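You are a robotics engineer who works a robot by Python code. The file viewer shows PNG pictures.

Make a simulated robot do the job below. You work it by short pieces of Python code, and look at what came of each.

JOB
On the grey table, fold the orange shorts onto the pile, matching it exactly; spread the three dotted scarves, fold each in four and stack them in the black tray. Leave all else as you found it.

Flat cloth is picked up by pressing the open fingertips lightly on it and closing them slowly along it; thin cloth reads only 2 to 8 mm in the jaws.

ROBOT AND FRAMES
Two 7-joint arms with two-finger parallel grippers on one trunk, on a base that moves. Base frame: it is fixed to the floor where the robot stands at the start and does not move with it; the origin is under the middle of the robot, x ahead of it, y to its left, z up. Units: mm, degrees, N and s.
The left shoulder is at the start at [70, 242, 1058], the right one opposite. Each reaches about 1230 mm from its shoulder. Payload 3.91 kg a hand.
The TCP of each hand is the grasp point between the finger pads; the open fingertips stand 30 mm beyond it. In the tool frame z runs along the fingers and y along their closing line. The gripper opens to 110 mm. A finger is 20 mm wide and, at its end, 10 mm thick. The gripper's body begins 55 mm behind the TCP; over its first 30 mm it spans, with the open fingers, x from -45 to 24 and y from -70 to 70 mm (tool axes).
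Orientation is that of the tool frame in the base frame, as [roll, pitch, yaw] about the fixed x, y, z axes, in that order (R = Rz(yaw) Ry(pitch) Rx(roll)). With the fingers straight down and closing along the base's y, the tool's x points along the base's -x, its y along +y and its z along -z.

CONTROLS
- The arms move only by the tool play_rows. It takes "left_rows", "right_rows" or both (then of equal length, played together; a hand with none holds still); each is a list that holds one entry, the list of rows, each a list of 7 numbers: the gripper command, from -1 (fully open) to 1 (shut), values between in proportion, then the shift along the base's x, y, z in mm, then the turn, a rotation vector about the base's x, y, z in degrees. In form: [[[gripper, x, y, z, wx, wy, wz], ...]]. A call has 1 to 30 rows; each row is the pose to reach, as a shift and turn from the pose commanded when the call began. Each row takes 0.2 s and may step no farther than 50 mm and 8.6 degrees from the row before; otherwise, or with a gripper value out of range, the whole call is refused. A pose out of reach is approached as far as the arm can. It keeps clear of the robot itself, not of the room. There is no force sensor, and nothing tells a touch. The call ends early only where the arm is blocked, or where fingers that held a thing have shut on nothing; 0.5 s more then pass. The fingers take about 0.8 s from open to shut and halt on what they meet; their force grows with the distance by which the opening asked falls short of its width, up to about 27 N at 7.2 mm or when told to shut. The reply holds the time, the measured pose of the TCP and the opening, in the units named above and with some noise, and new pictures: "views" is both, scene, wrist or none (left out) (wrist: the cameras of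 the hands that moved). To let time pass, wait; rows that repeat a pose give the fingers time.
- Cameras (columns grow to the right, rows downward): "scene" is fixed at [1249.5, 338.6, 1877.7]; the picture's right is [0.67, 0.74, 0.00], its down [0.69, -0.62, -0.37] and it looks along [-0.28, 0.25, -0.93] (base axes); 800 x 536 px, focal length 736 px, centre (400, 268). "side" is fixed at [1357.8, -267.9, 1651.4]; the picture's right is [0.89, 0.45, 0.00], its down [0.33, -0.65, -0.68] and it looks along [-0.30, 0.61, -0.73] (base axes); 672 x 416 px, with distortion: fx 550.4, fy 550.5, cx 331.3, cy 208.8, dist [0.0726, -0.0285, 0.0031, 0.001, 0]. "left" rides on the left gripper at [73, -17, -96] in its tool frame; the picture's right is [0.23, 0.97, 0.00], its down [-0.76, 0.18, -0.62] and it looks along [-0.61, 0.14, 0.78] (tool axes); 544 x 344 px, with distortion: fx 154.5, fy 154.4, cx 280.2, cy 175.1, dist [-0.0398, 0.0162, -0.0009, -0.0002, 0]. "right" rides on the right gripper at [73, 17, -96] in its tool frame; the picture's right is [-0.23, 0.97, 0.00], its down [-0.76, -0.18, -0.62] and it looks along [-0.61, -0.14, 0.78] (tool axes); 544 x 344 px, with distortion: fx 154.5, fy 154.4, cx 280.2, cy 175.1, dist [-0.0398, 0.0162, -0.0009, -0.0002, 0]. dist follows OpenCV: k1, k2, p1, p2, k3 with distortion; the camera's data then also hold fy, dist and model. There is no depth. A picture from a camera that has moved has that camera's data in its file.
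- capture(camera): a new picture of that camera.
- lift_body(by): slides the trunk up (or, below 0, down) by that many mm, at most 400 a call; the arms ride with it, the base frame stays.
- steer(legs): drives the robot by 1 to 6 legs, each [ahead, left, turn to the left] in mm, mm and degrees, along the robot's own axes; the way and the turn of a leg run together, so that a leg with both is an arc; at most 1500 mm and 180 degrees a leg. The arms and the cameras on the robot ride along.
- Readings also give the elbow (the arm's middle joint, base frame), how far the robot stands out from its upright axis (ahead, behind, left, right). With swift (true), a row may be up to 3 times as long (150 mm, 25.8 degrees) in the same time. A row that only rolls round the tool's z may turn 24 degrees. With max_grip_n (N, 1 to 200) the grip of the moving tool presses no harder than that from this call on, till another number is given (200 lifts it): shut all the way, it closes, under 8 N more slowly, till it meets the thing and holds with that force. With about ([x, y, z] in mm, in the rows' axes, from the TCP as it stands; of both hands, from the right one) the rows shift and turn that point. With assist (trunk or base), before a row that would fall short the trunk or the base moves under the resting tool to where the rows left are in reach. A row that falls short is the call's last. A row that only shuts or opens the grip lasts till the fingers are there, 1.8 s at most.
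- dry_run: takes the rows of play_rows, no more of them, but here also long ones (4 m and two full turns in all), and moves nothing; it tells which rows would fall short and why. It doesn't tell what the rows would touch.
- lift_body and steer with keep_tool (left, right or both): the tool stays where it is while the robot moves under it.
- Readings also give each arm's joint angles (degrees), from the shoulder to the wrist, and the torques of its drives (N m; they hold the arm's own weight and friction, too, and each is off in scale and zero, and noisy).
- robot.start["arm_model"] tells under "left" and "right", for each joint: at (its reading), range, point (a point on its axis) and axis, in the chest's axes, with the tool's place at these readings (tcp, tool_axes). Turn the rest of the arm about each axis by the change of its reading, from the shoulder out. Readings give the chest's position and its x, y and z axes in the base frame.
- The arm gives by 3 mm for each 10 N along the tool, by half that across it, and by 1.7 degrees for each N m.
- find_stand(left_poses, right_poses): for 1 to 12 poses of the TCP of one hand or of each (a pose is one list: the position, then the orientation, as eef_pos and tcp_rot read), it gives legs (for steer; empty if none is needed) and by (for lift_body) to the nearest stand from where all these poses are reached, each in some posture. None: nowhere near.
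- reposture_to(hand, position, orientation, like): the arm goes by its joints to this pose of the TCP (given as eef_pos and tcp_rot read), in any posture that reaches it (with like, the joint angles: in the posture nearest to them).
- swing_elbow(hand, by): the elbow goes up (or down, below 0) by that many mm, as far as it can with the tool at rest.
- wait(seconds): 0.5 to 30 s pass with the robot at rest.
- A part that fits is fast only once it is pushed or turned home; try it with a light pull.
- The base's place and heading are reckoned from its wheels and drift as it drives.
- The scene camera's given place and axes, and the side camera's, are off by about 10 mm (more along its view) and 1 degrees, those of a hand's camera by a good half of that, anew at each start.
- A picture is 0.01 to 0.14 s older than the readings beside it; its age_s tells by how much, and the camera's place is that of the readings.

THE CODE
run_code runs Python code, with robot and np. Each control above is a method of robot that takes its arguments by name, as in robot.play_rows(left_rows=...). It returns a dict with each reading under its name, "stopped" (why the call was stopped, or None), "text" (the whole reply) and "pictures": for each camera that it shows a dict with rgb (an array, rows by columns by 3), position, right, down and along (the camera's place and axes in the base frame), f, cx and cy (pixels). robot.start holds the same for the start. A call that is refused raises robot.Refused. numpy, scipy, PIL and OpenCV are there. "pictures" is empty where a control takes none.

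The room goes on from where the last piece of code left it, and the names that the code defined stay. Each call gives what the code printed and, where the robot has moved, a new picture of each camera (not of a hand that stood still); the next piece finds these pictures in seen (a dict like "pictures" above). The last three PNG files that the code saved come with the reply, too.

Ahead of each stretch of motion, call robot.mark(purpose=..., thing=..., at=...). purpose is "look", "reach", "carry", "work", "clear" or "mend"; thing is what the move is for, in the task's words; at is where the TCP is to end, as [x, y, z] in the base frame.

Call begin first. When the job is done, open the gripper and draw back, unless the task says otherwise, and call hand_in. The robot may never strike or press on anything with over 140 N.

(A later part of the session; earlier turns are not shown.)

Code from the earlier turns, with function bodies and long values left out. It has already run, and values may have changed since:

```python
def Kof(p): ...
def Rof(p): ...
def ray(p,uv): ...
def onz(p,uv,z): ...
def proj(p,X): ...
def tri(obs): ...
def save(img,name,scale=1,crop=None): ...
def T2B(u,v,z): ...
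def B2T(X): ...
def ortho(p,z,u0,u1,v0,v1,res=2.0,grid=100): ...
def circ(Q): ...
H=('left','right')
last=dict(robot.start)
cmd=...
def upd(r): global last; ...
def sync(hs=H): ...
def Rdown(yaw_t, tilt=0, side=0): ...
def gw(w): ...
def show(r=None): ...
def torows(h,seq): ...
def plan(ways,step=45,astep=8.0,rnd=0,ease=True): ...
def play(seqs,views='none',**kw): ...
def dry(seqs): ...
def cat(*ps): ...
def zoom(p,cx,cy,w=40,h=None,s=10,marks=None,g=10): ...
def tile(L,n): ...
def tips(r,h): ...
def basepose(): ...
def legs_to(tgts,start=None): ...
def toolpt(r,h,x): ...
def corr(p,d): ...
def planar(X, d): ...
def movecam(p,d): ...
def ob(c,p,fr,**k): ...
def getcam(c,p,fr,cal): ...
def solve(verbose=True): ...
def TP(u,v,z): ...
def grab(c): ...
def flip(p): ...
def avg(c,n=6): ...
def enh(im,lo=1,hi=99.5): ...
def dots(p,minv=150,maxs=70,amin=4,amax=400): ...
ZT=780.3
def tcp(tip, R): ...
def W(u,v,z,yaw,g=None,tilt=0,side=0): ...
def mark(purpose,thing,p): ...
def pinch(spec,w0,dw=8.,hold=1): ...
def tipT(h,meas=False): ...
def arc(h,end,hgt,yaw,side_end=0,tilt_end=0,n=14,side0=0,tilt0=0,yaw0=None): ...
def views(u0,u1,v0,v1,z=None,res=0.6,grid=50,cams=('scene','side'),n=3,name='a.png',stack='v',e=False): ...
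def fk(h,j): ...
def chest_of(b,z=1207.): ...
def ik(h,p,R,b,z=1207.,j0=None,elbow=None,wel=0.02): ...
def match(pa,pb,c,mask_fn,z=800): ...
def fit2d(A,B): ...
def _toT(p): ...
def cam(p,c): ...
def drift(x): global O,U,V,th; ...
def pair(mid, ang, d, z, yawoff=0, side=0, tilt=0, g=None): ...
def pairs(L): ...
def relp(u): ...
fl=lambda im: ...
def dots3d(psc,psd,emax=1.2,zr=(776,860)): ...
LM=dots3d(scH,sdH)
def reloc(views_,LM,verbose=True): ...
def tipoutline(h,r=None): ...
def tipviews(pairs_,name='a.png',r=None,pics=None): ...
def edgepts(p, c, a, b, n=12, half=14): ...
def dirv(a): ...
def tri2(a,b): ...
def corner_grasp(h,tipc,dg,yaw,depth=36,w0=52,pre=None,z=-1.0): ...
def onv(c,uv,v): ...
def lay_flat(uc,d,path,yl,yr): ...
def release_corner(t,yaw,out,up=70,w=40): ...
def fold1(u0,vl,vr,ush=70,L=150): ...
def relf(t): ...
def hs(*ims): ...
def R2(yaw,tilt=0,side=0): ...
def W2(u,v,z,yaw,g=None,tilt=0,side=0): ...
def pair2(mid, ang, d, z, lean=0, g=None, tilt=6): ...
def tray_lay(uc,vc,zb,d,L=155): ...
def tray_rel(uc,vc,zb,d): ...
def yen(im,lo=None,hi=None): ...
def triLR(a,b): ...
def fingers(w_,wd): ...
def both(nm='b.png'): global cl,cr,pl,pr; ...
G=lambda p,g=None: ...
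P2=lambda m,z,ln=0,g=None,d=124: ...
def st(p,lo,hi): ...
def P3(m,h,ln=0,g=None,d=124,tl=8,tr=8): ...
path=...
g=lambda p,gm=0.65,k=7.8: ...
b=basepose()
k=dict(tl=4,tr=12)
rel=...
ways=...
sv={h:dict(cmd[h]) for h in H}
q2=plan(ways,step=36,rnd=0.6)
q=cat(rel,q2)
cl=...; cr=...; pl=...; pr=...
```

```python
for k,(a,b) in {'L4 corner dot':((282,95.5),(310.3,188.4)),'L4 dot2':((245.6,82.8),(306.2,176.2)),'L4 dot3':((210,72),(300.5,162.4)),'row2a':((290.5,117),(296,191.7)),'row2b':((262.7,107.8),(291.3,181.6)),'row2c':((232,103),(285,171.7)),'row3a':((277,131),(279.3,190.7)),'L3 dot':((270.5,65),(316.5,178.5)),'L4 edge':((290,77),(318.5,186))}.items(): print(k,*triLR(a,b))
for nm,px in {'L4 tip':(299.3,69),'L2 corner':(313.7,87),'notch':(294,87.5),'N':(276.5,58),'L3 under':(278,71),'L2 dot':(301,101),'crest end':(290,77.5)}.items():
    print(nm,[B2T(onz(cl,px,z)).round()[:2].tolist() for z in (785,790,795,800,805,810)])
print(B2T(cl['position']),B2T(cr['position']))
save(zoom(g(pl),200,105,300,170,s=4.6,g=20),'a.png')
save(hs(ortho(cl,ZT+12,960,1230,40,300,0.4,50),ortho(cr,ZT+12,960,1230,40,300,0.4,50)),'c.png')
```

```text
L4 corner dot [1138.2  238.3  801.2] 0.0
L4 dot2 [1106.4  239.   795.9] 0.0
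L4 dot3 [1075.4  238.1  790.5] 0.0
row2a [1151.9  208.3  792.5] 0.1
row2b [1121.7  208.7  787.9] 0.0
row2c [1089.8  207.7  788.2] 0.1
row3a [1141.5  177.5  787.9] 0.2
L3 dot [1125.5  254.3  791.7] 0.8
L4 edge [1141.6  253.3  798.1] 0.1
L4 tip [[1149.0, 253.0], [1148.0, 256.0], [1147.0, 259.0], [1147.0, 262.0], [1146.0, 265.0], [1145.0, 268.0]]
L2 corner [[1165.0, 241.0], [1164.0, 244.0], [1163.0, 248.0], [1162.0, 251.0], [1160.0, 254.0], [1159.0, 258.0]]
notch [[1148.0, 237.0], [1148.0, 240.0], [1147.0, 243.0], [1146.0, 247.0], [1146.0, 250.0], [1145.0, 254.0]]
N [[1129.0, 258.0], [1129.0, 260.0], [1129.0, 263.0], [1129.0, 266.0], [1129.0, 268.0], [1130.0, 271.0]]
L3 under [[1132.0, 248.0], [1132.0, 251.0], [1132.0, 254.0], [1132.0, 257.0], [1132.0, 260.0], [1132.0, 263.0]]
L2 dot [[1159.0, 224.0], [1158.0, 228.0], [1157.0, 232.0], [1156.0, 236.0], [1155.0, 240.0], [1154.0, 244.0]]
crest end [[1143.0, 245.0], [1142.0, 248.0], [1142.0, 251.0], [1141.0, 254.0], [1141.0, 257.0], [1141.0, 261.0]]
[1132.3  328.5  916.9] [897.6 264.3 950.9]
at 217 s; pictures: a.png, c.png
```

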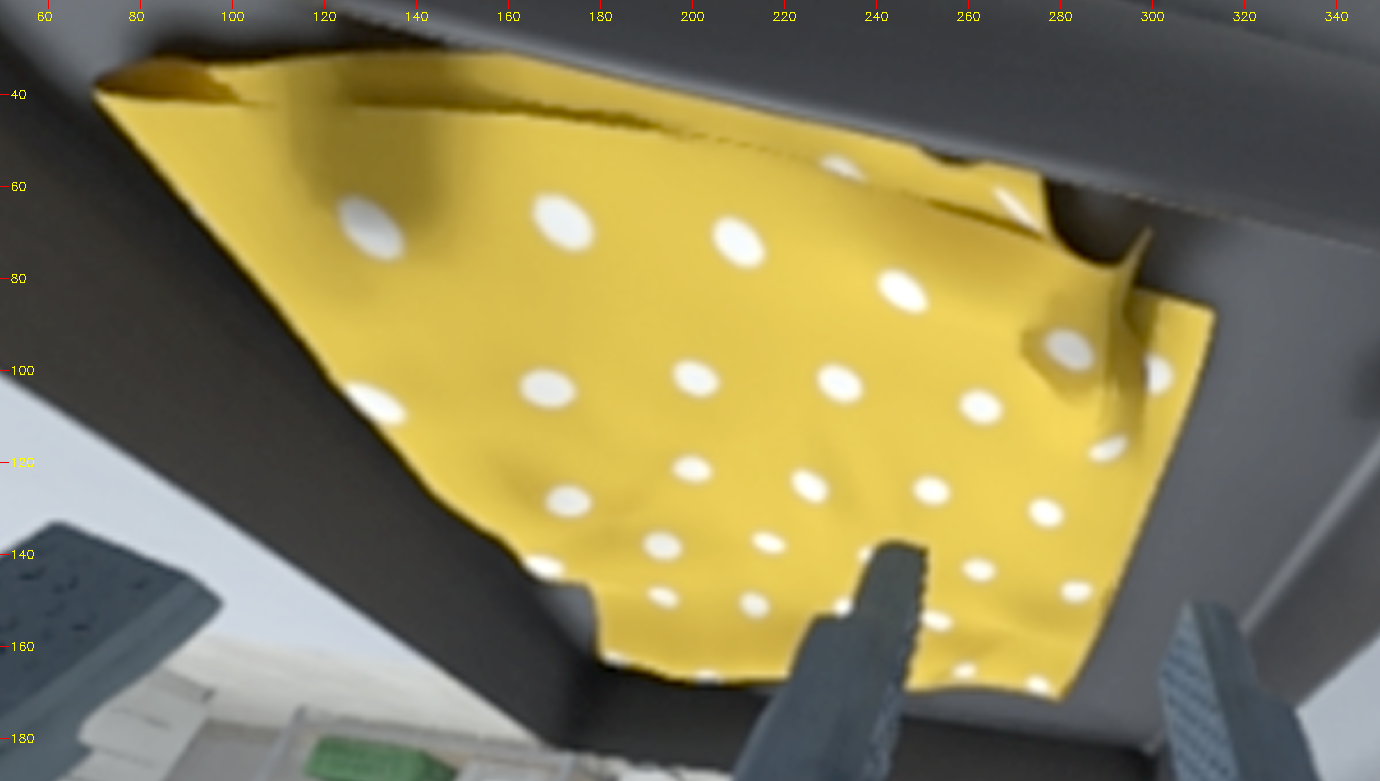

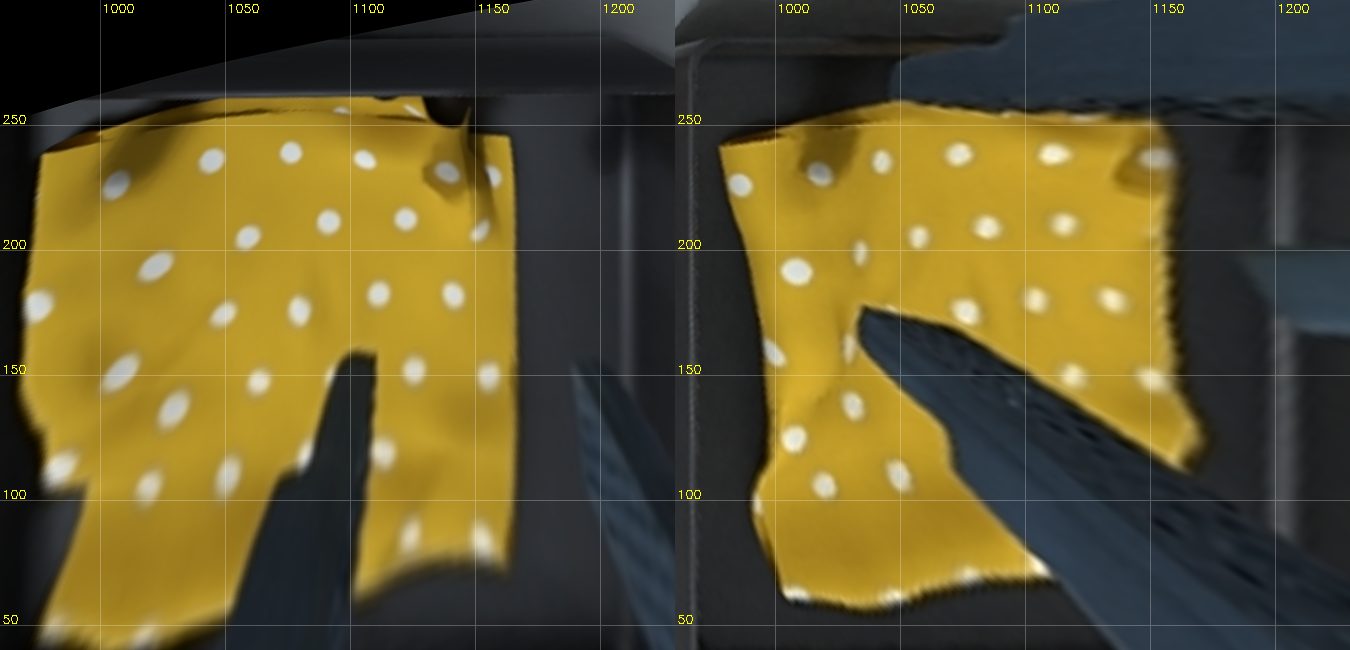

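```python
def stereo(pl,cl,pr,cr,zr=(783,835),em=1.0):
    Dl,Dr=dots(pl,amin=3)[:,:2],dots(pr,amin=3)[:,:2];out=[]
    for a in Dl:
        c=[]
        for b in Dr:
            Y,e=tri([(cl,a),(cr,b)])
            if e[0]<em and zr[0]<Y[2]<zr[1]: c.append(B2T(Y).round().tolist()+[round(e[0],1)])
        out.append((a.round().tolist(),c))
    return out
for a,c in stereo(pl,cl,pr,cr,em=1.3): print(a,c)
save(zoom(g(pr),255,155,180,120,s=7.5,g=10),'a.png')
save(zoom(g(pl),225,145,150,70,s=9,g=10),'b.png')
```

```text
[232.0, 56.0] []
[270.0, 65.0] []
[172.0, 68.0] [[1044.0, 235.0, 791.0, np.float64(0.1)]]
[130.0, 70.0] [[1013.0, 232.0, 799.0, np.float64(0.4)], [1025.0, 240.0, 811.0, np.float64(1.2)]]
[210.0, 72.0] [[1075.0, 238.0, 791.0, np.float64(0.0)]]
[246.0, 83.0] [[1106.0, 239.0, 796.0, np.float64(0.0)]]
[282.0, 96.0] []
[301.0, 101.0] []
[201.0, 102.0] [[1059.0, 205.0, 791.0, np.float64(0.1)]]
[232.0, 103.0] [[1090.0, 208.0, 788.0, np.float64(0.2)]]
[169.0, 104.0] [[1029.0, 202.0, 799.0, np.float64(0.4)], [1038.0, 213.0, 811.0, np.float64(0.7)]]
[263.0, 108.0] [[1122.0, 209.0, 788.0, np.float64(0.2)]]
[291.0, 117.0] []
[200.0, 122.0] []
[226.0, 125.0] [[1079.0, 174.0, 790.0, np.float64(0.2)]]
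[252.0, 126.0] [[1111.0, 177.0, 787.0, np.float64(0.2)]]
[173.0, 128.0] [[1039.0, 195.0, 824.0, np.float64(1.2)]]
[277.0, 131.0] [[1142.0, 178.0, 788.0, np.float64(0.4)]]
[193.0, 138.0] [[1030.0, 139.0, 794.0, np.float64(0.3)]]
[216.0, 138.0] [[1083.0, 199.0, 827.0, np.float64(0.2)]]
[262.0, 144.0] [[1125.0, 146.0, 788.0, np.float64(0.1)]]
[284.0, 148.0] [[1156.0, 146.0, 789.0, np.float64(0.2)]]
[194.0, 149.0] [[1020.0, 106.0, 793.0, np.float64(0.2)]]
[214.0, 151.0] [[1051.0, 109.0, 791.0, np.float64(0.2)]]
[259.0, 166.0] []
at 217 s; pictures: a.png, b.png
```

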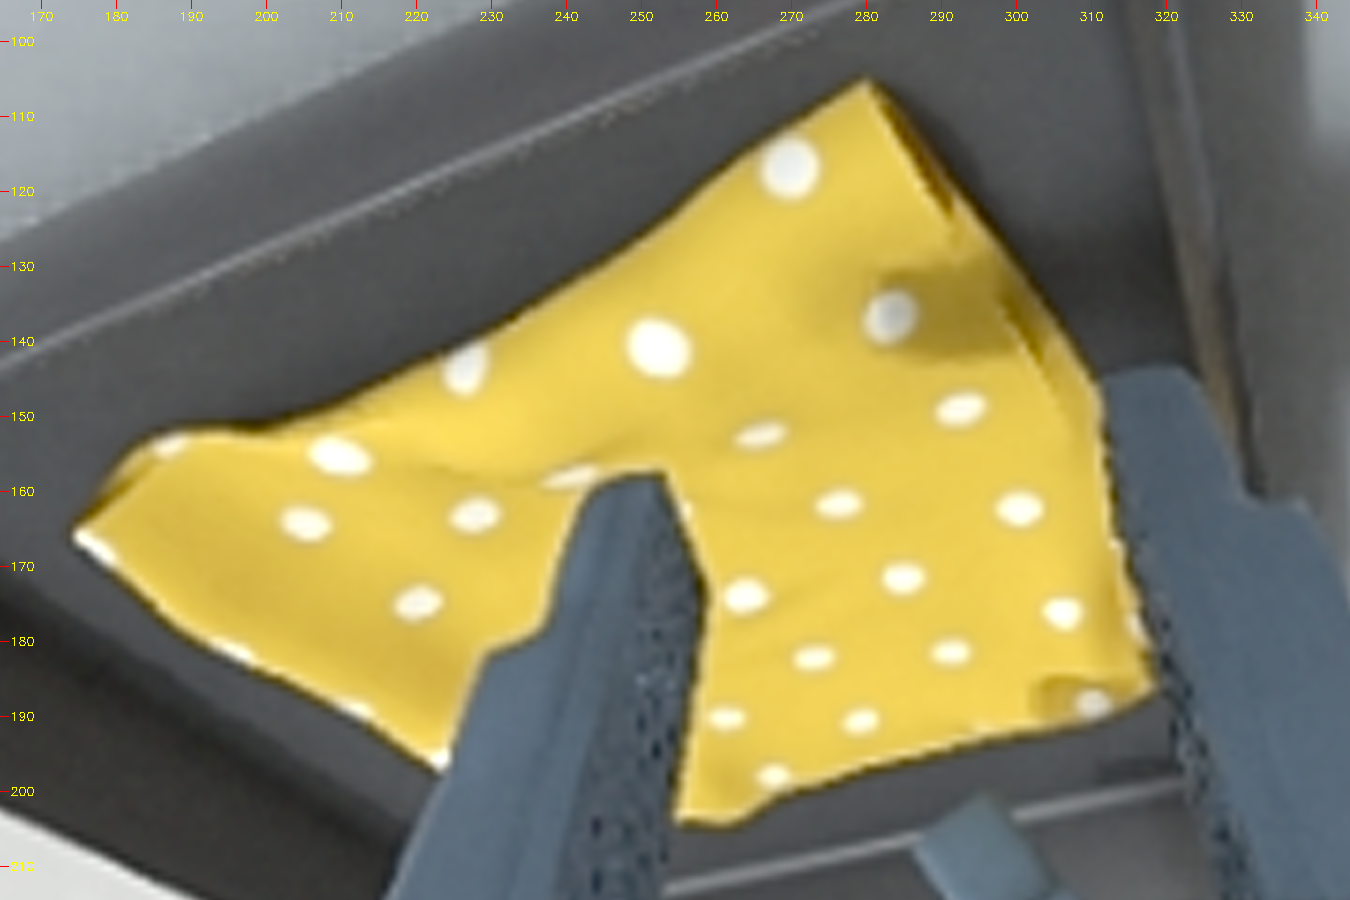

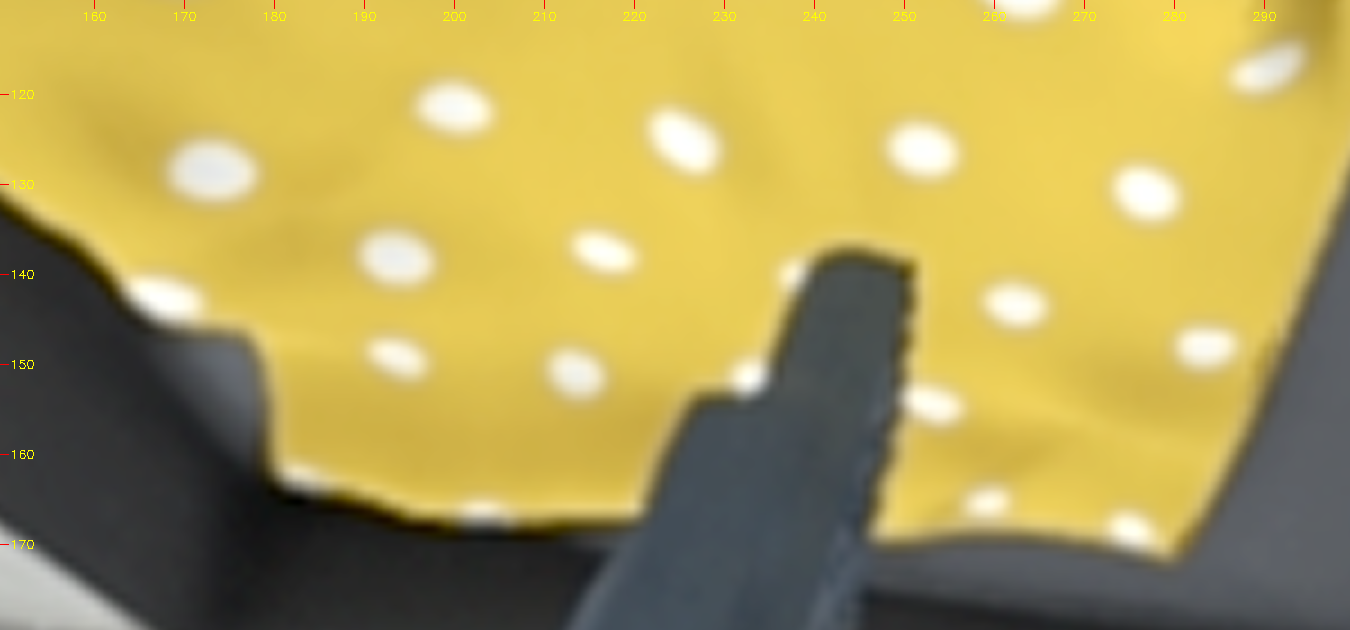

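```python
for k,(a,b) in {'X':((180.5,163),(174.3,166)),'fold2':((203,167),(195.5,181.5)),"M'":((70,39),(280,105.5)),'ridge':((131,107),(252,141)),'ridge2':((173,128.5),(241,158.5)),'ridge3':((167.5,143),(209.5,155.3)),'Y':((280,172),(254.5,204)),'Yd':((275.3,168.3),(255,203))}.items(): print(k,*triLR(a,b))
sc=avg('scene',6);sd=avg('side',6)
save(hs(ortho(cam(sc,'scene'),ZT+12,50,370,230,680,0.5,50),ortho(cam(sd,'side'),ZT+12,50,370,230,680,0.5,50)),'a.png')
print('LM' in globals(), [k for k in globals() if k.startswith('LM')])
```

```text
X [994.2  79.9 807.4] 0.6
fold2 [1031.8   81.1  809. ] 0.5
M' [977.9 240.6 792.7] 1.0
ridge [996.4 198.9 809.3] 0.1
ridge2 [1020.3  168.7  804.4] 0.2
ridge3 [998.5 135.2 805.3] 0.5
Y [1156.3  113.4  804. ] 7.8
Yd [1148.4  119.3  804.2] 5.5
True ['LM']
at 217 s; pictures: a.png
```

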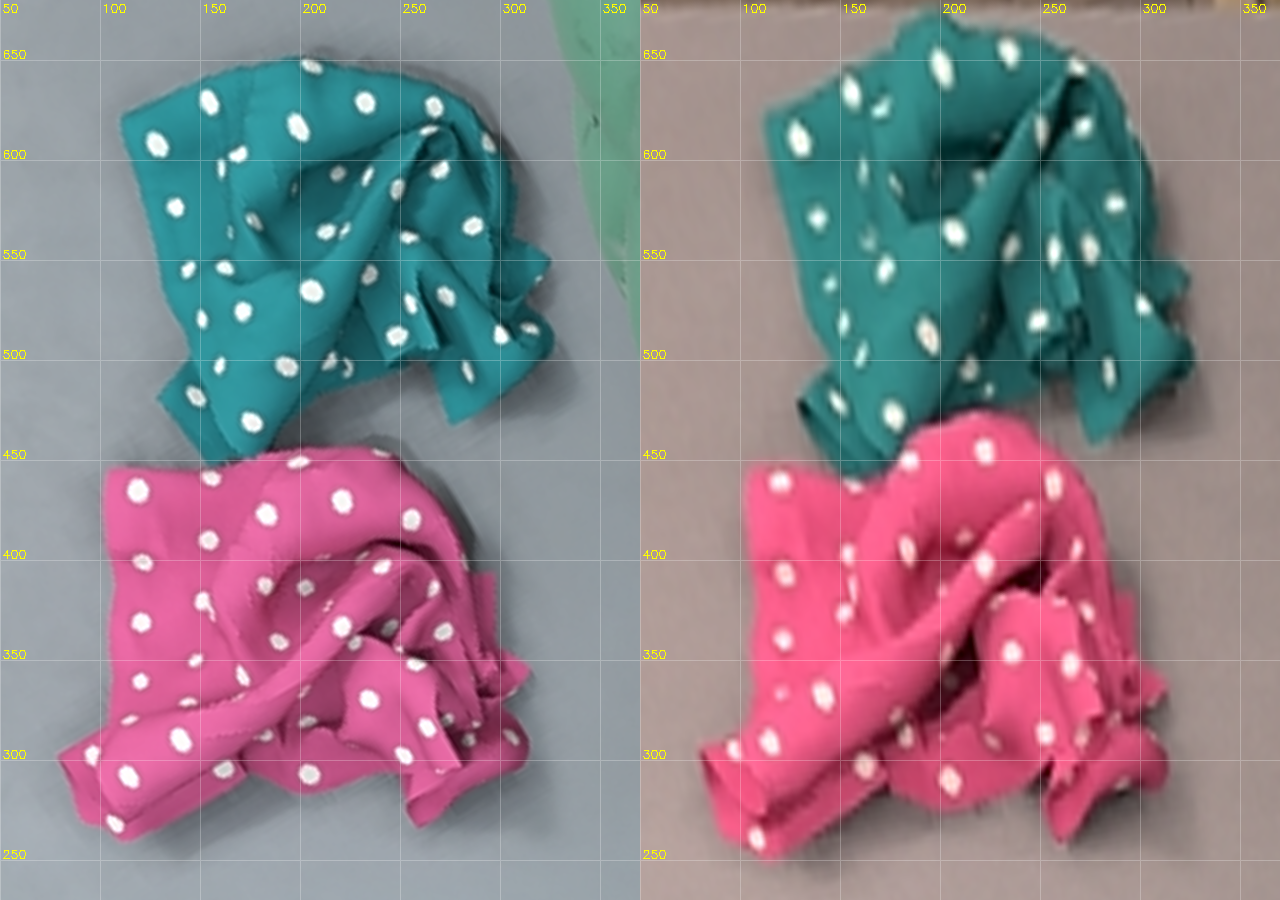

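```python
A_=np.array([401,1045,-90.6]);B_=np.array([515,970,-61.])
def remap(u,v,yaw,b1,b0):
    d=np.array([u,v])-b1[:2];a=np.radians(b0[2]-b1[2]);Rm=np.array([[np.cos(a),-np.sin(a)],[np.sin(a),np.cos(a)]])
    p=b0[:2]+Rm@d;return p[0],p[1],yaw+b0[2]-b1[2]
b=basepose()
lu,lv,ly=remap(135,425,-135,A_,b);ru,rv,ry=remap(-45,150,-118,A_,b);print(lu,lv,ly,ru,rv,ry)
ways={'left':[W(1080,215,ZT+130,-94,None,18),W(lu,lv,ZT+130,ly,gw(50))],'right':[W(925,190,ZT+145,-18,None,10),W(ru,rv,ZT+150,ry,gw(52))]}
q=plan(ways,step=46,rnd=0.8)
print(len(q['left']),legs_to([A_]))
print(min(np.linalg.norm(a[0]-c[0]) for a,c in zip(q['left'],q['right'])))
if dry(q):
    mark('reach','pink scarf',T2B(135,425,ZT+160))
    r=play(q);show()
    if not r['stopped']:
        r=upd(robot.steer(legs=legs_to([A_])));sync();show()
```

```text
587.8687636175481 300.10570066187324 -105.7398975255596 565.2481378329189 -27.786518350886695 -88.7398975255596
15 [[-101.0, -95.5, -29.26]]
159.6769180643589
dry: every row is in reach
stopped: None clock 221.0 base [516.8 971. ] -61.3 out [960.0, 270.0, 320.0, 720.0] chest z 1356.9
  left T [585.1 299.6 941. ] rot [-179.9, -0.2, 90.4] w 49.6 elbowT [1007.5  552.1 1255. ] j [80.0, 2.5, -103.0, 93.6, 78.5, -77.3, 49.0] err [-2.6 -1.3  0.7]
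  right T [562.9 -27.7 960.6] rot [180.0, 0.1, 107.6] w 52.0 elbowT [ 175.8  278.  1292. ] j [80.7, 49.6, -96.8, 77.4, 86.4, -74.7, 56.2] err [-2.3 -0.5  0.3]
stopped: None clock 223.3 base [ 399.2 1042.2] -90.2 out [960.0, 270.0, 310.0, 720.0] chest z 1357.0
  left T [136.7 424.4 941. ] rot [179.9, -0.2, 61.6] w 49.6 elbowT [ 629.   441.1 1256. ] j [80.0, 2.5, -103.1, 93.6, 78.4, -77.3, 49.0] err [0. 0. 0.]
  right T [-41.4 148.  960.8] rot [179.9, 0.2, 78.8] w 52.0 elbowT [-231.3  602.6 1292. ] j [80.7, 49.7, -96.8, 77.4, 86.4, -74.6, 56.1] err [0. 0. 0.]
at 223 s; pictures: scene, right, left, side
```

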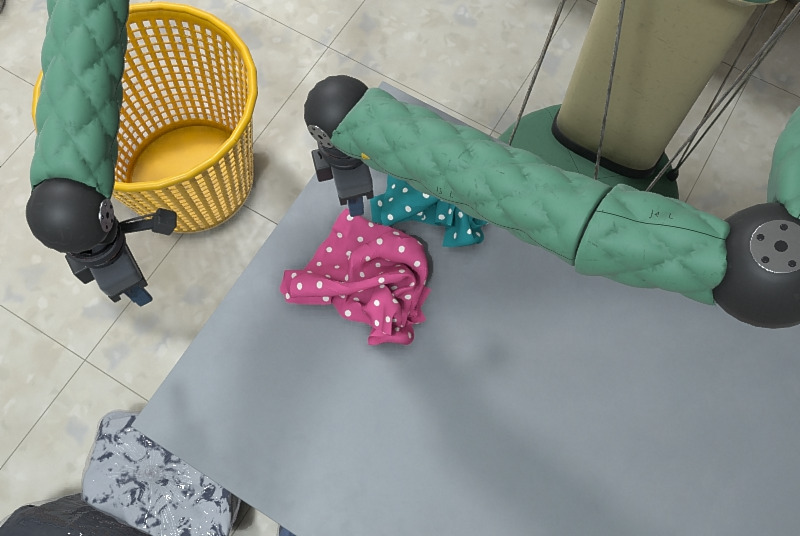

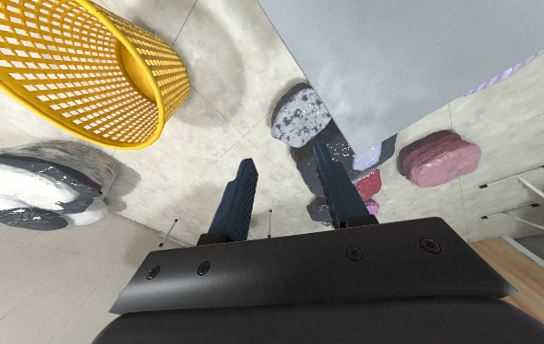

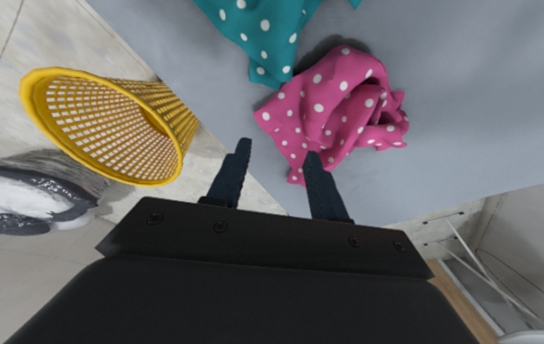

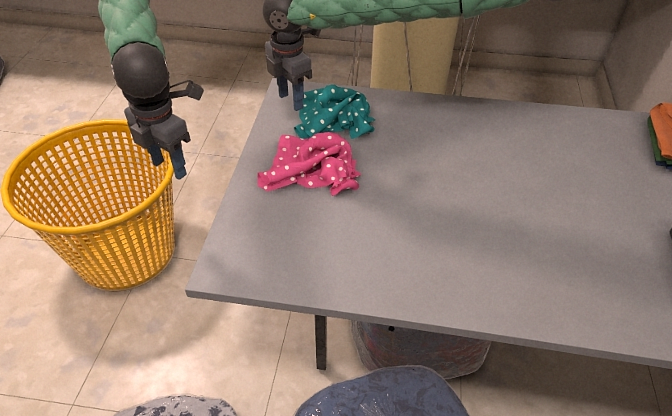

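```python
LM2=dots3d(sc,sd);print(len(LM),len(LM2))
pl=avg('left',6)
x=reloc([(pl,'left')],LM2);x1=reloc([(pl,'left')],LM)
tipviews([('scene','left'),('side','left'),('scene','right'),('side','right')],'b.png')
cl=cam(pl,'left')
save(hs(zoom(g(pl),280,110,110,110,s=7,g=10,marks=proj(cl,[T2B(*a) for a in LM2])),ortho(cl,ZT+12,50,250,330,520,0.26,50)),'a.png')
```

```text
55 42
drift [-0.3  3.3] 0.1 inliers 9
drift [-0.5  2.8] 0.03 inliers 8
at 223 s; pictures: b.png, a.png
```

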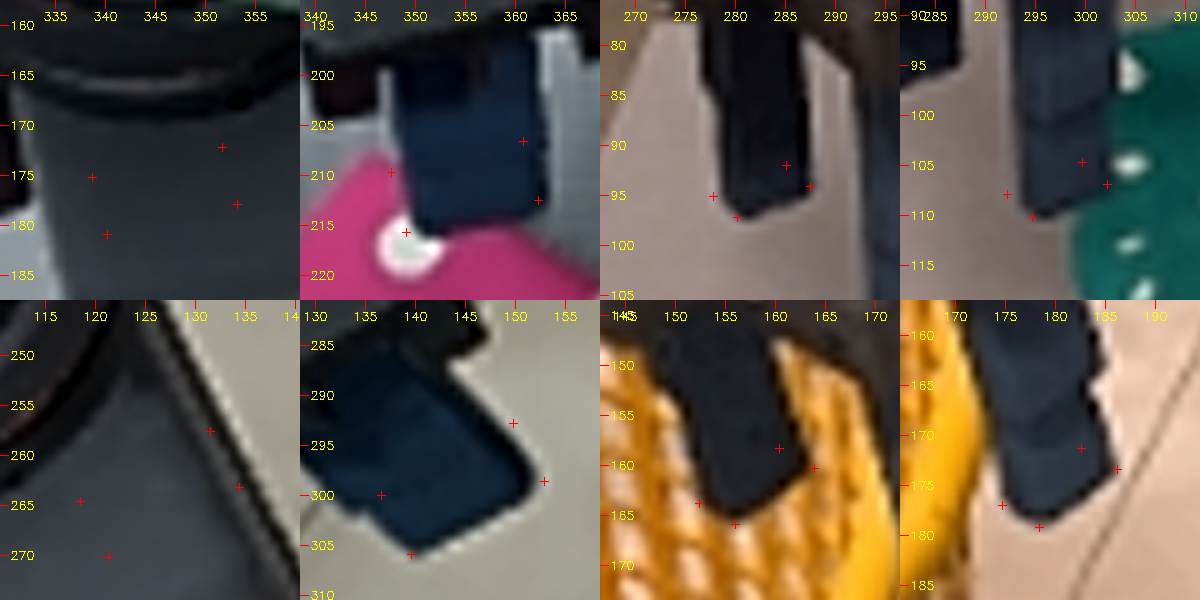

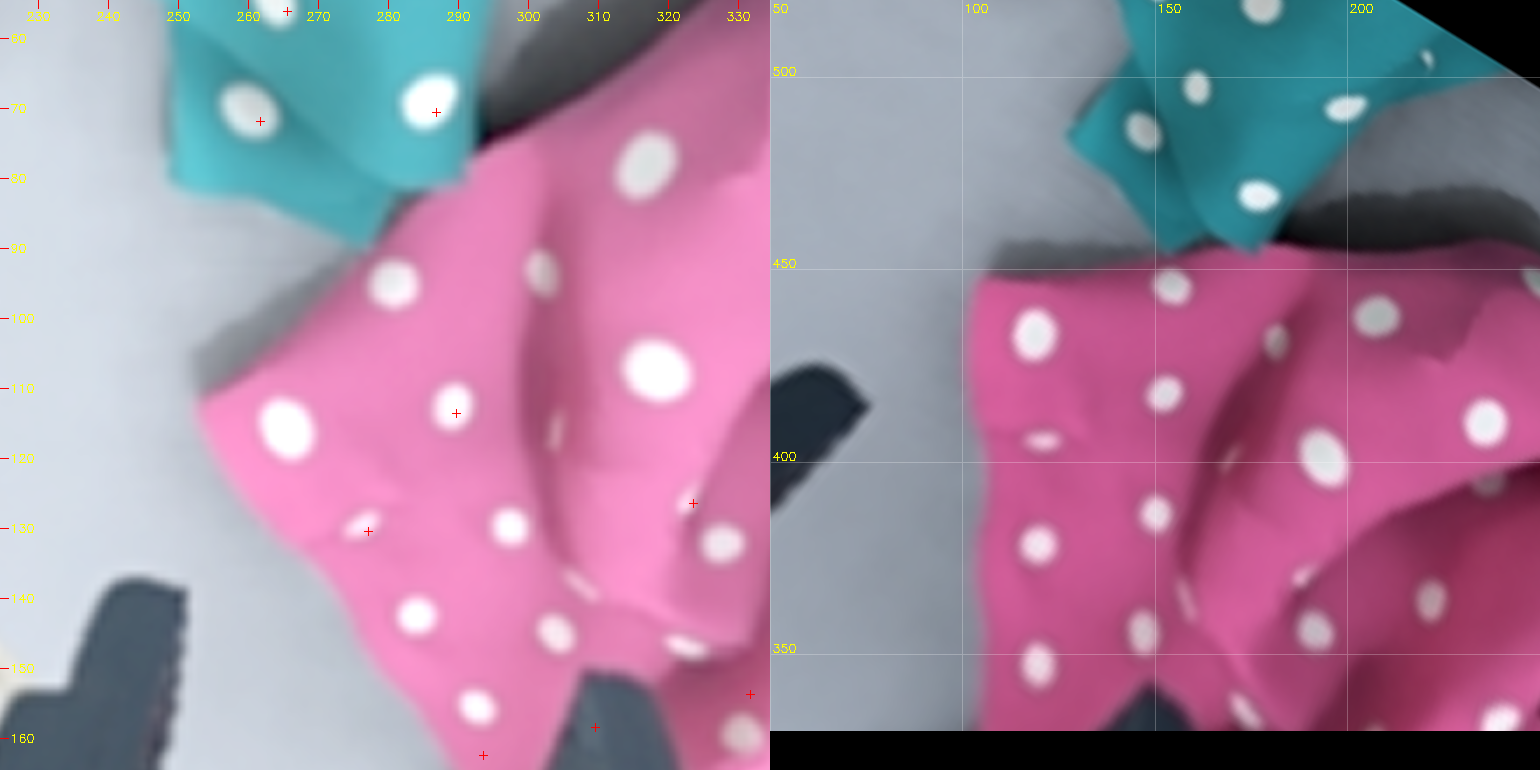

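```python
Y,e=tri([(cl,(265.5,116)),(cam(sc,'scene'),(349.2,217))]);print('dot',B2T(Y),e)
Y,e=tri([(cl,(252.5,111.5)),(cam(sc,'scene'),(345.5,207.5))]);print('tip',B2T(Y),e)
c1=B2T(Y)[:2]
if e[0]>3: c1=np.array([105,447.])
L,ctr=corner_grasp('left',c1,-45,-135,depth=27,w0=50)
q=plan({'left':L},step=[40,22,8],rnd=0.3);print(c1,ctr)
if dry(q):
    mark('reach','pink scarf',q['left'][-1][0])
    r=play(q);print(tipT('left',True))
    pl=avg('left',3);a_=zoom(g(pl),280,140,130,100,s=6,g=20)
    r=play(pinch({'left':dirv(-45)},50));show();print(tipT('left',True))
    pl=avg('left',3);save(hs(a_,zoom(g(pl),280,140,130,100,s=6,g=20)),'a.png')
```

```text
dot [119.2 433.5 795. ] [0. 0.]
tip [103.  448.1 786.7] [1. 1.]
[103.  448.1] [104.4 446.7]
dry: every row is in reach
[106.6 445.8 782.3]
stopped: None clock 226.3 base [ 399.5 1042.1] -90.2 out [960.0, 270.0, 310.0, 720.0] chest z 1357.0
  left T [120.9 430.4 812.4] rot [-179.8, 0.0, 61.5] w 0.0 elbowT [ 596.2  464.2 1179. ] j [71.9, -1.2, -108.0, 84.5, 72.2, -71.2, 46.7] err [ 1.1 -0.4  3.1]
  right T [-38.9 147.  960.6] rot [180.0, 0.2, 78.9] w 52.0 elbowT [-229.6  601.1 1292. ] j [80.6, 49.5, -96.8, 77.1, 86.4, -74.7, 56.0] err [ 2.7 -0.3 -0.2]
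[120.8 430.5 782.4]
at 226 s; pictures: scene, left, side, a.png
```

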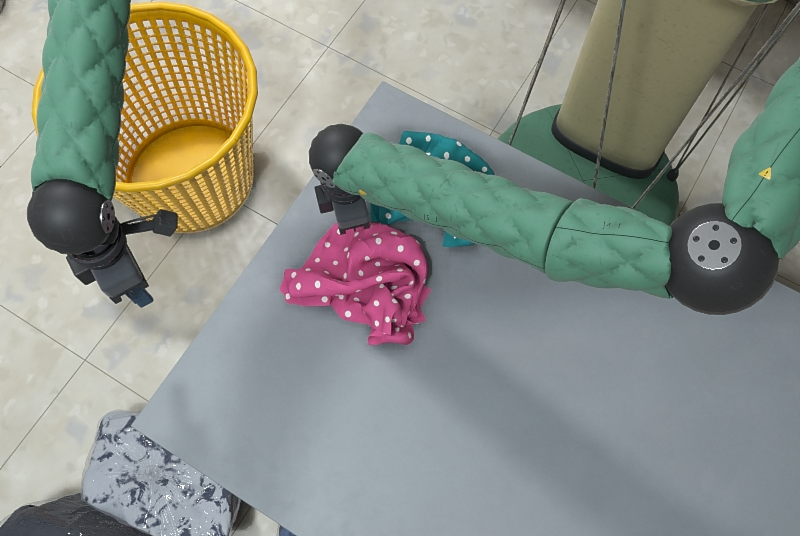

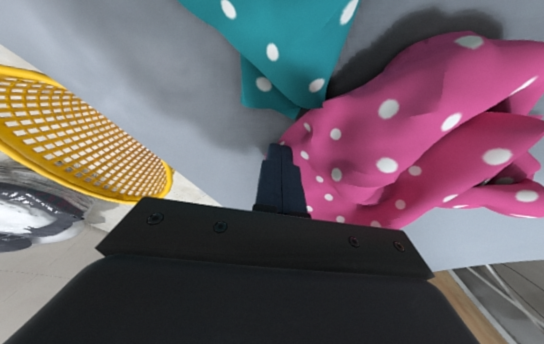

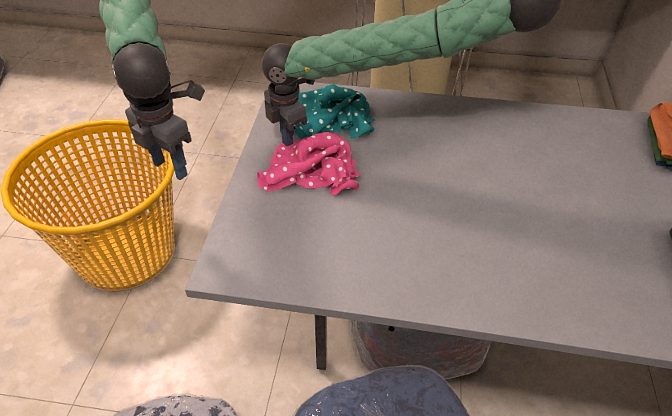

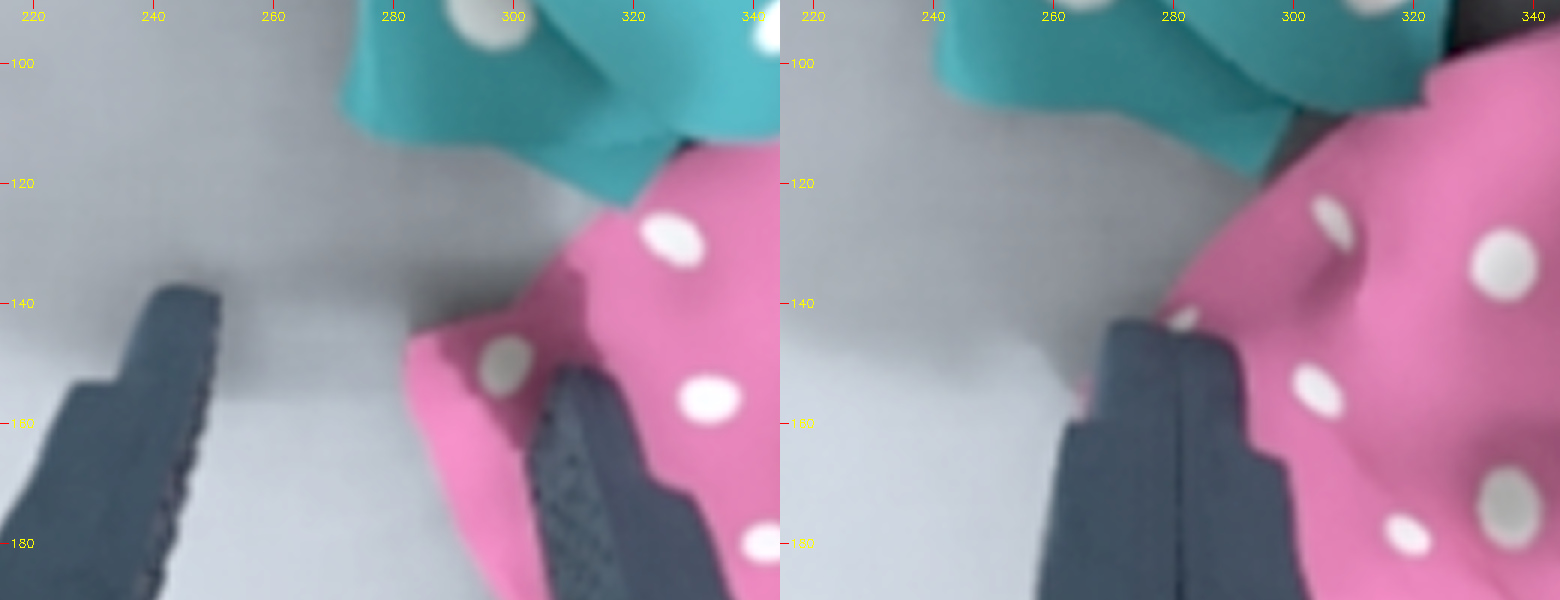

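```python
t=tipT('left')
q={'left':[W(t[0],t[1],ZT+14,-135,1.0),W(t[0]-3,t[1]+3,ZT+24,-135,gw(30)),W(t[0]-6,t[1]+6,ZT+24,-135,gw(54))]}
mark('mend','pink scarf',q['left'][-1][0])
r=play(q);show();print(tipT('left',True))
pl=avg('left',5);cl=cam(pl,'left')
save(hs(zoom(g(pl),285,130,130,110,s=6,g=20),ortho(cl,ZT+3,60,220,360,500,0.22,50)),'a.png')
```

```text
stopped: None clock 227.5 base [ 399.5 1042.1] -90.2 out [960.0, 270.0, 310.0, 720.0] chest z 1356.1
  left T [116.3 435.7 833.8] rot [-179.7, -0.2, 61.6] w 54.4 elbowT [ 595.8  459.1 1192. ] j [73.4, -1.3, -107.5, 86.3, 73.5, -72.2, 48.0] err [ 2.7 -0.7 -0.5]
  right T [-38.9 146.6 960.3] rot [180.0, 0.1, 78.9] w 52.0 elbowT [-230.6  601.4 1292. ] j [80.7, 49.6, -96.7, 77.4, 86.4, -74.8, 56.1] err [ 2.8 -0.7 -0.5]
[116.3 435.9 803.8]
at 228 s; pictures: scene, left, side, a.png
```

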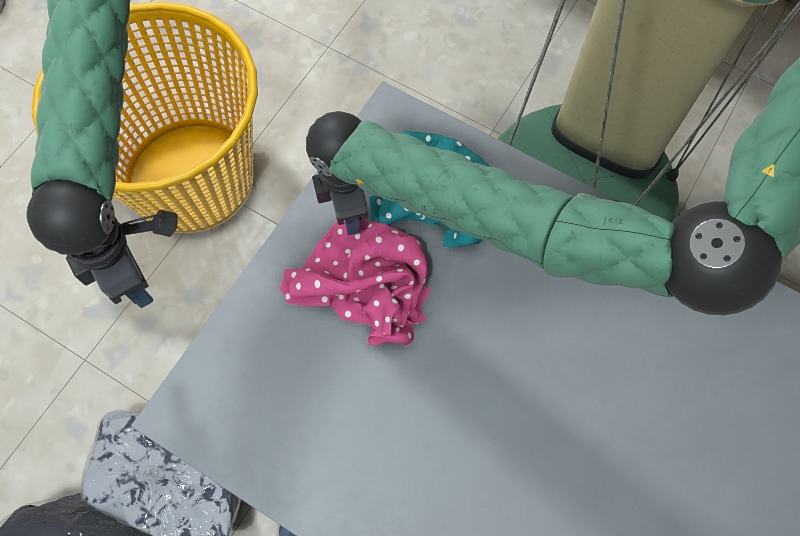

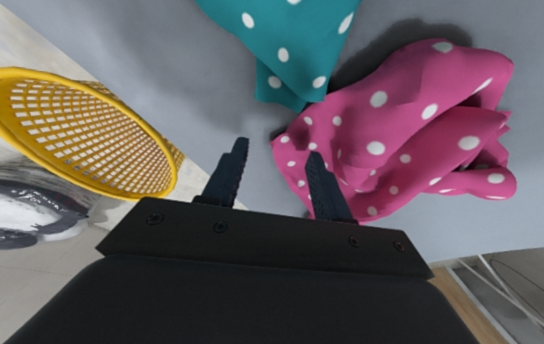

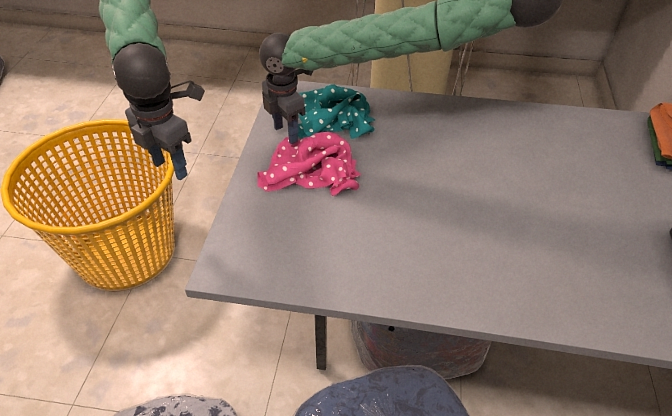

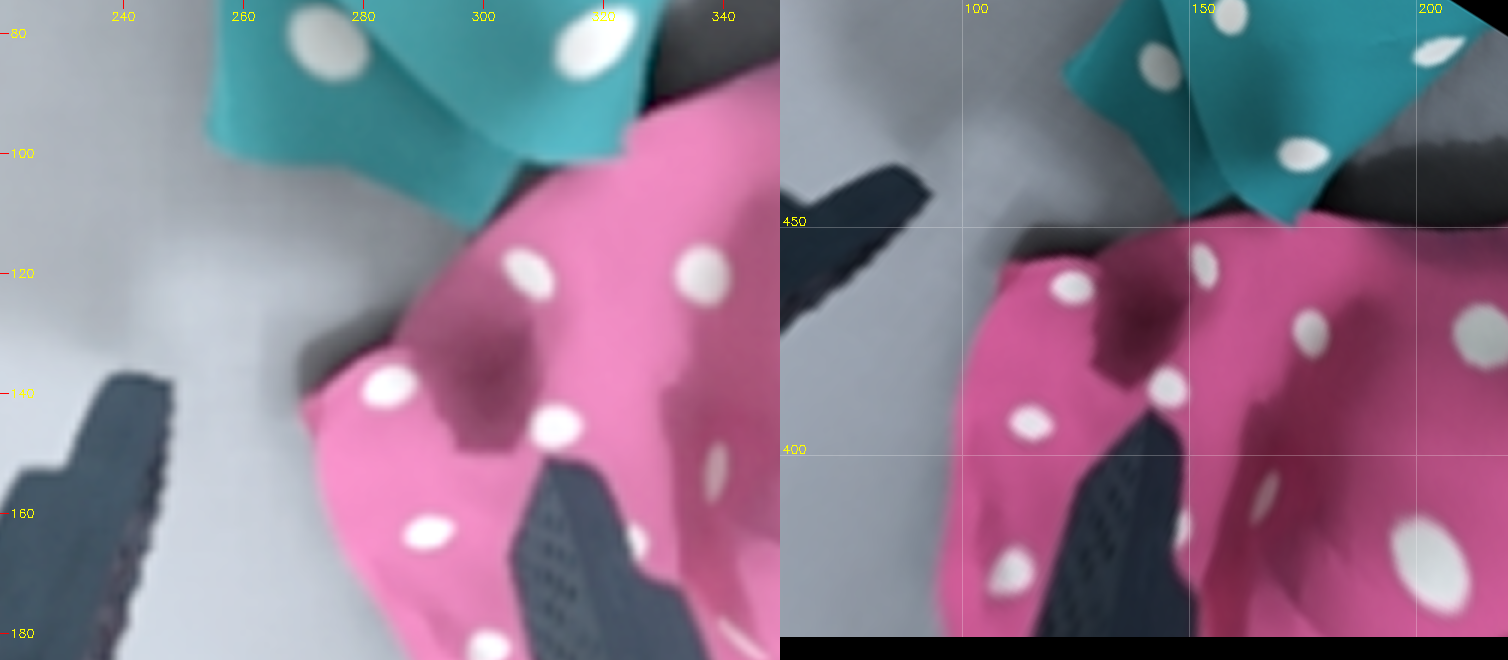

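```python
c1=np.array([107,441.5]);ctr=c1+dirv(-45)*(35-27)-np.array([2.3,-0.8])
s_=[s for s in(1,-1) if min(fingers(W(*ctr,ZT,-135,None,0,s),54),key=lambda a:a[0])[2]<ZT][0]
q=plan({'left':[W(*ctr,ZT+7,-135,None,0,s_),W(*ctr,ZT-1.6,-135,None,0,s_)]},step=[16,8])
mark('mend','pink scarf',q['left'][-1][0])
r=play(q);print(tipT('left',True))
pl=avg('left',3);a_=zoom(g(pl),280,140,130,100,s=6,g=20)
r=play(pinch({'left':dirv(-45)},54,dw=7));show();print(tipT('left',True))
pl=avg('left',3);save(hs(a_,zoom(g(pl),280,140,130,100,s=6,g=20)),'a.png')
```

```text
[112.5 435.7 781.6]
stopped: None clock 230.2 base [ 399.5 1042.1] -90.2 out [960.0, 270.0, 310.0, 720.0] chest z 1356.8
  left T [128.3 419.4 812.2] rot [179.2, -0.1, 61.5] w 2.2 elbowT [ 598.5  461.5 1186. ] j [72.7, -1.0, -108.8, 83.9, 72.7, -71.1, 46.2] err [ 1.5 -0.3  3.5]
  right T [-38.9 146.9 960.5] rot [180.0, 0.1, 78.9] w 52.0 elbowT [-229.6  601.1 1292. ] j [80.6, 49.6, -96.8, 77.2, 86.4, -74.7, 56.0] err [ 2.7 -0.4 -0.3]
[128.6 419.1 782.2]
at 230 s; pictures: scene, left, side, a.png
```

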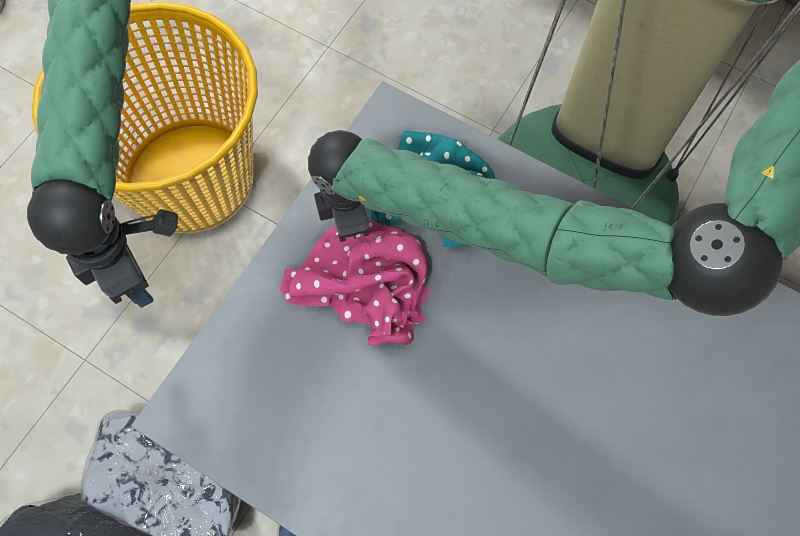

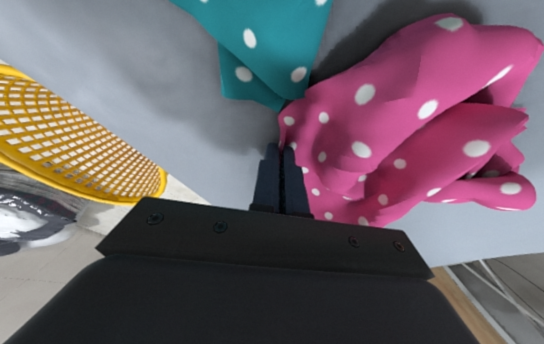

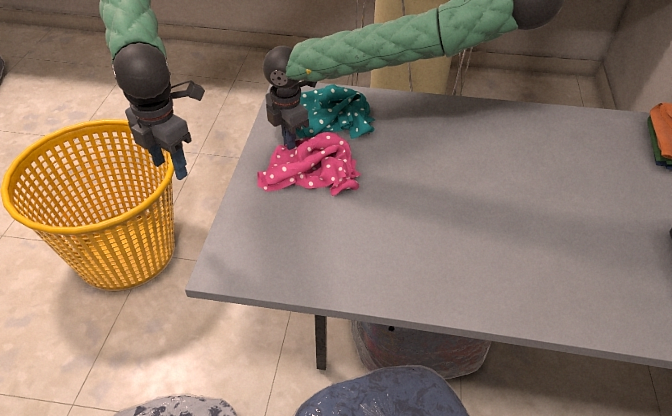

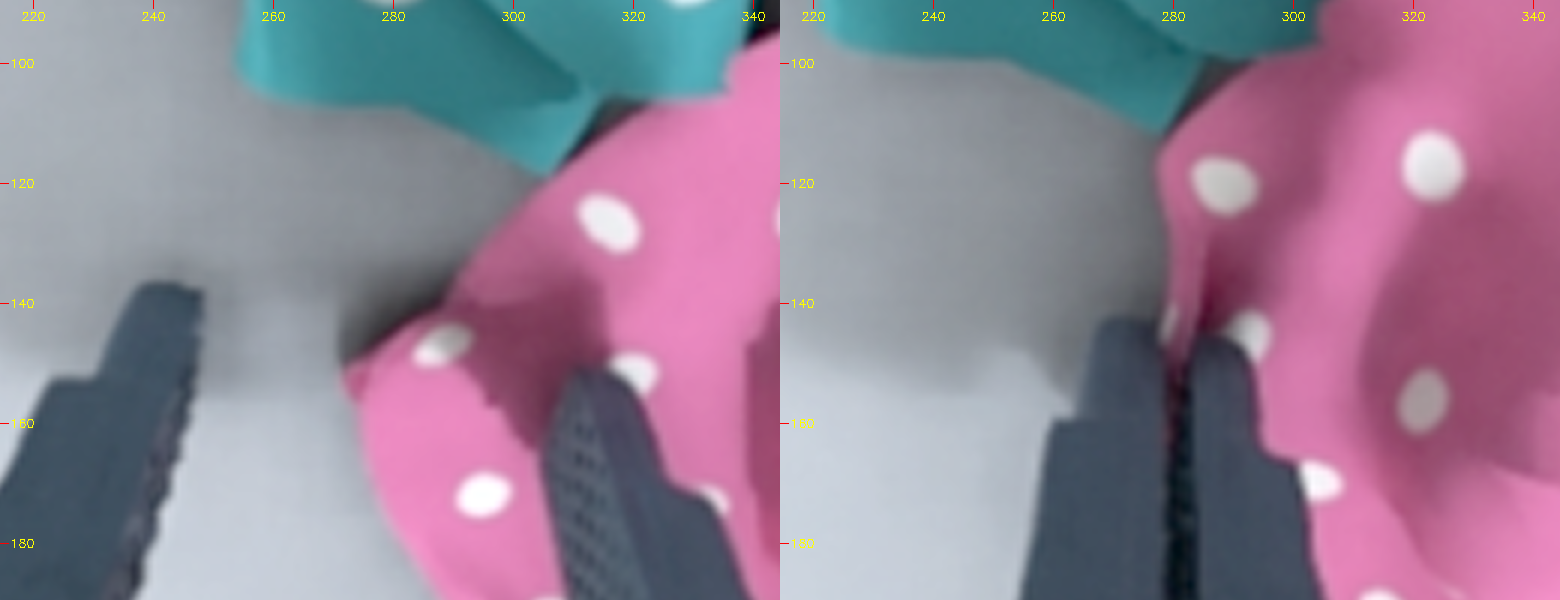

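```python
q=plan({'left':[W(134,415,ZT+60,-135),W(175,418,ZT+160,-135),W(222,428,ZT+226,-135)]},step=36,rnd=0.6)
if dry(q):
    mark('work','pink scarf',q['left'][-1][0])
    r=play(q);show()
sc=avg('scene',5);sd=avg('side',5);pl=avg('left',4);pr=avg('right',4)
save(hs(zoom(sc,345,270,220,200,s=4,g=20),zoom(sd,310,140,150,150,s=5.3,g=20)),'a.png')
```

```text
dry: every row is in reach
stopped: None clock 232.2 base [ 399.5 1042.1] -90.2 out [960.0, 270.0, 390.0, 720.0] chest z 1356.4
  left T [ 224.3  426.9 1036.4] rot [-179.9, 0.0, 61.5] w 2.2 elbowT [ 723.4  439.5 1314. ] j [86.0, 12.4, -99.3, 105.9, 82.9, -81.1, 49.6] err [ 2.5 -0.5  0.1]
  right T [-39.3 146.8 960.3] rot [180.0, 0.1, 78.9] w 52.0 elbowT [-230.6  601.4 1292. ] j [80.7, 49.7, -96.7, 77.3, 86.5, -74.7, 55.9] err [ 2.4 -0.6 -0.5]
at 233 s; pictures: scene, left, side, a.png
```

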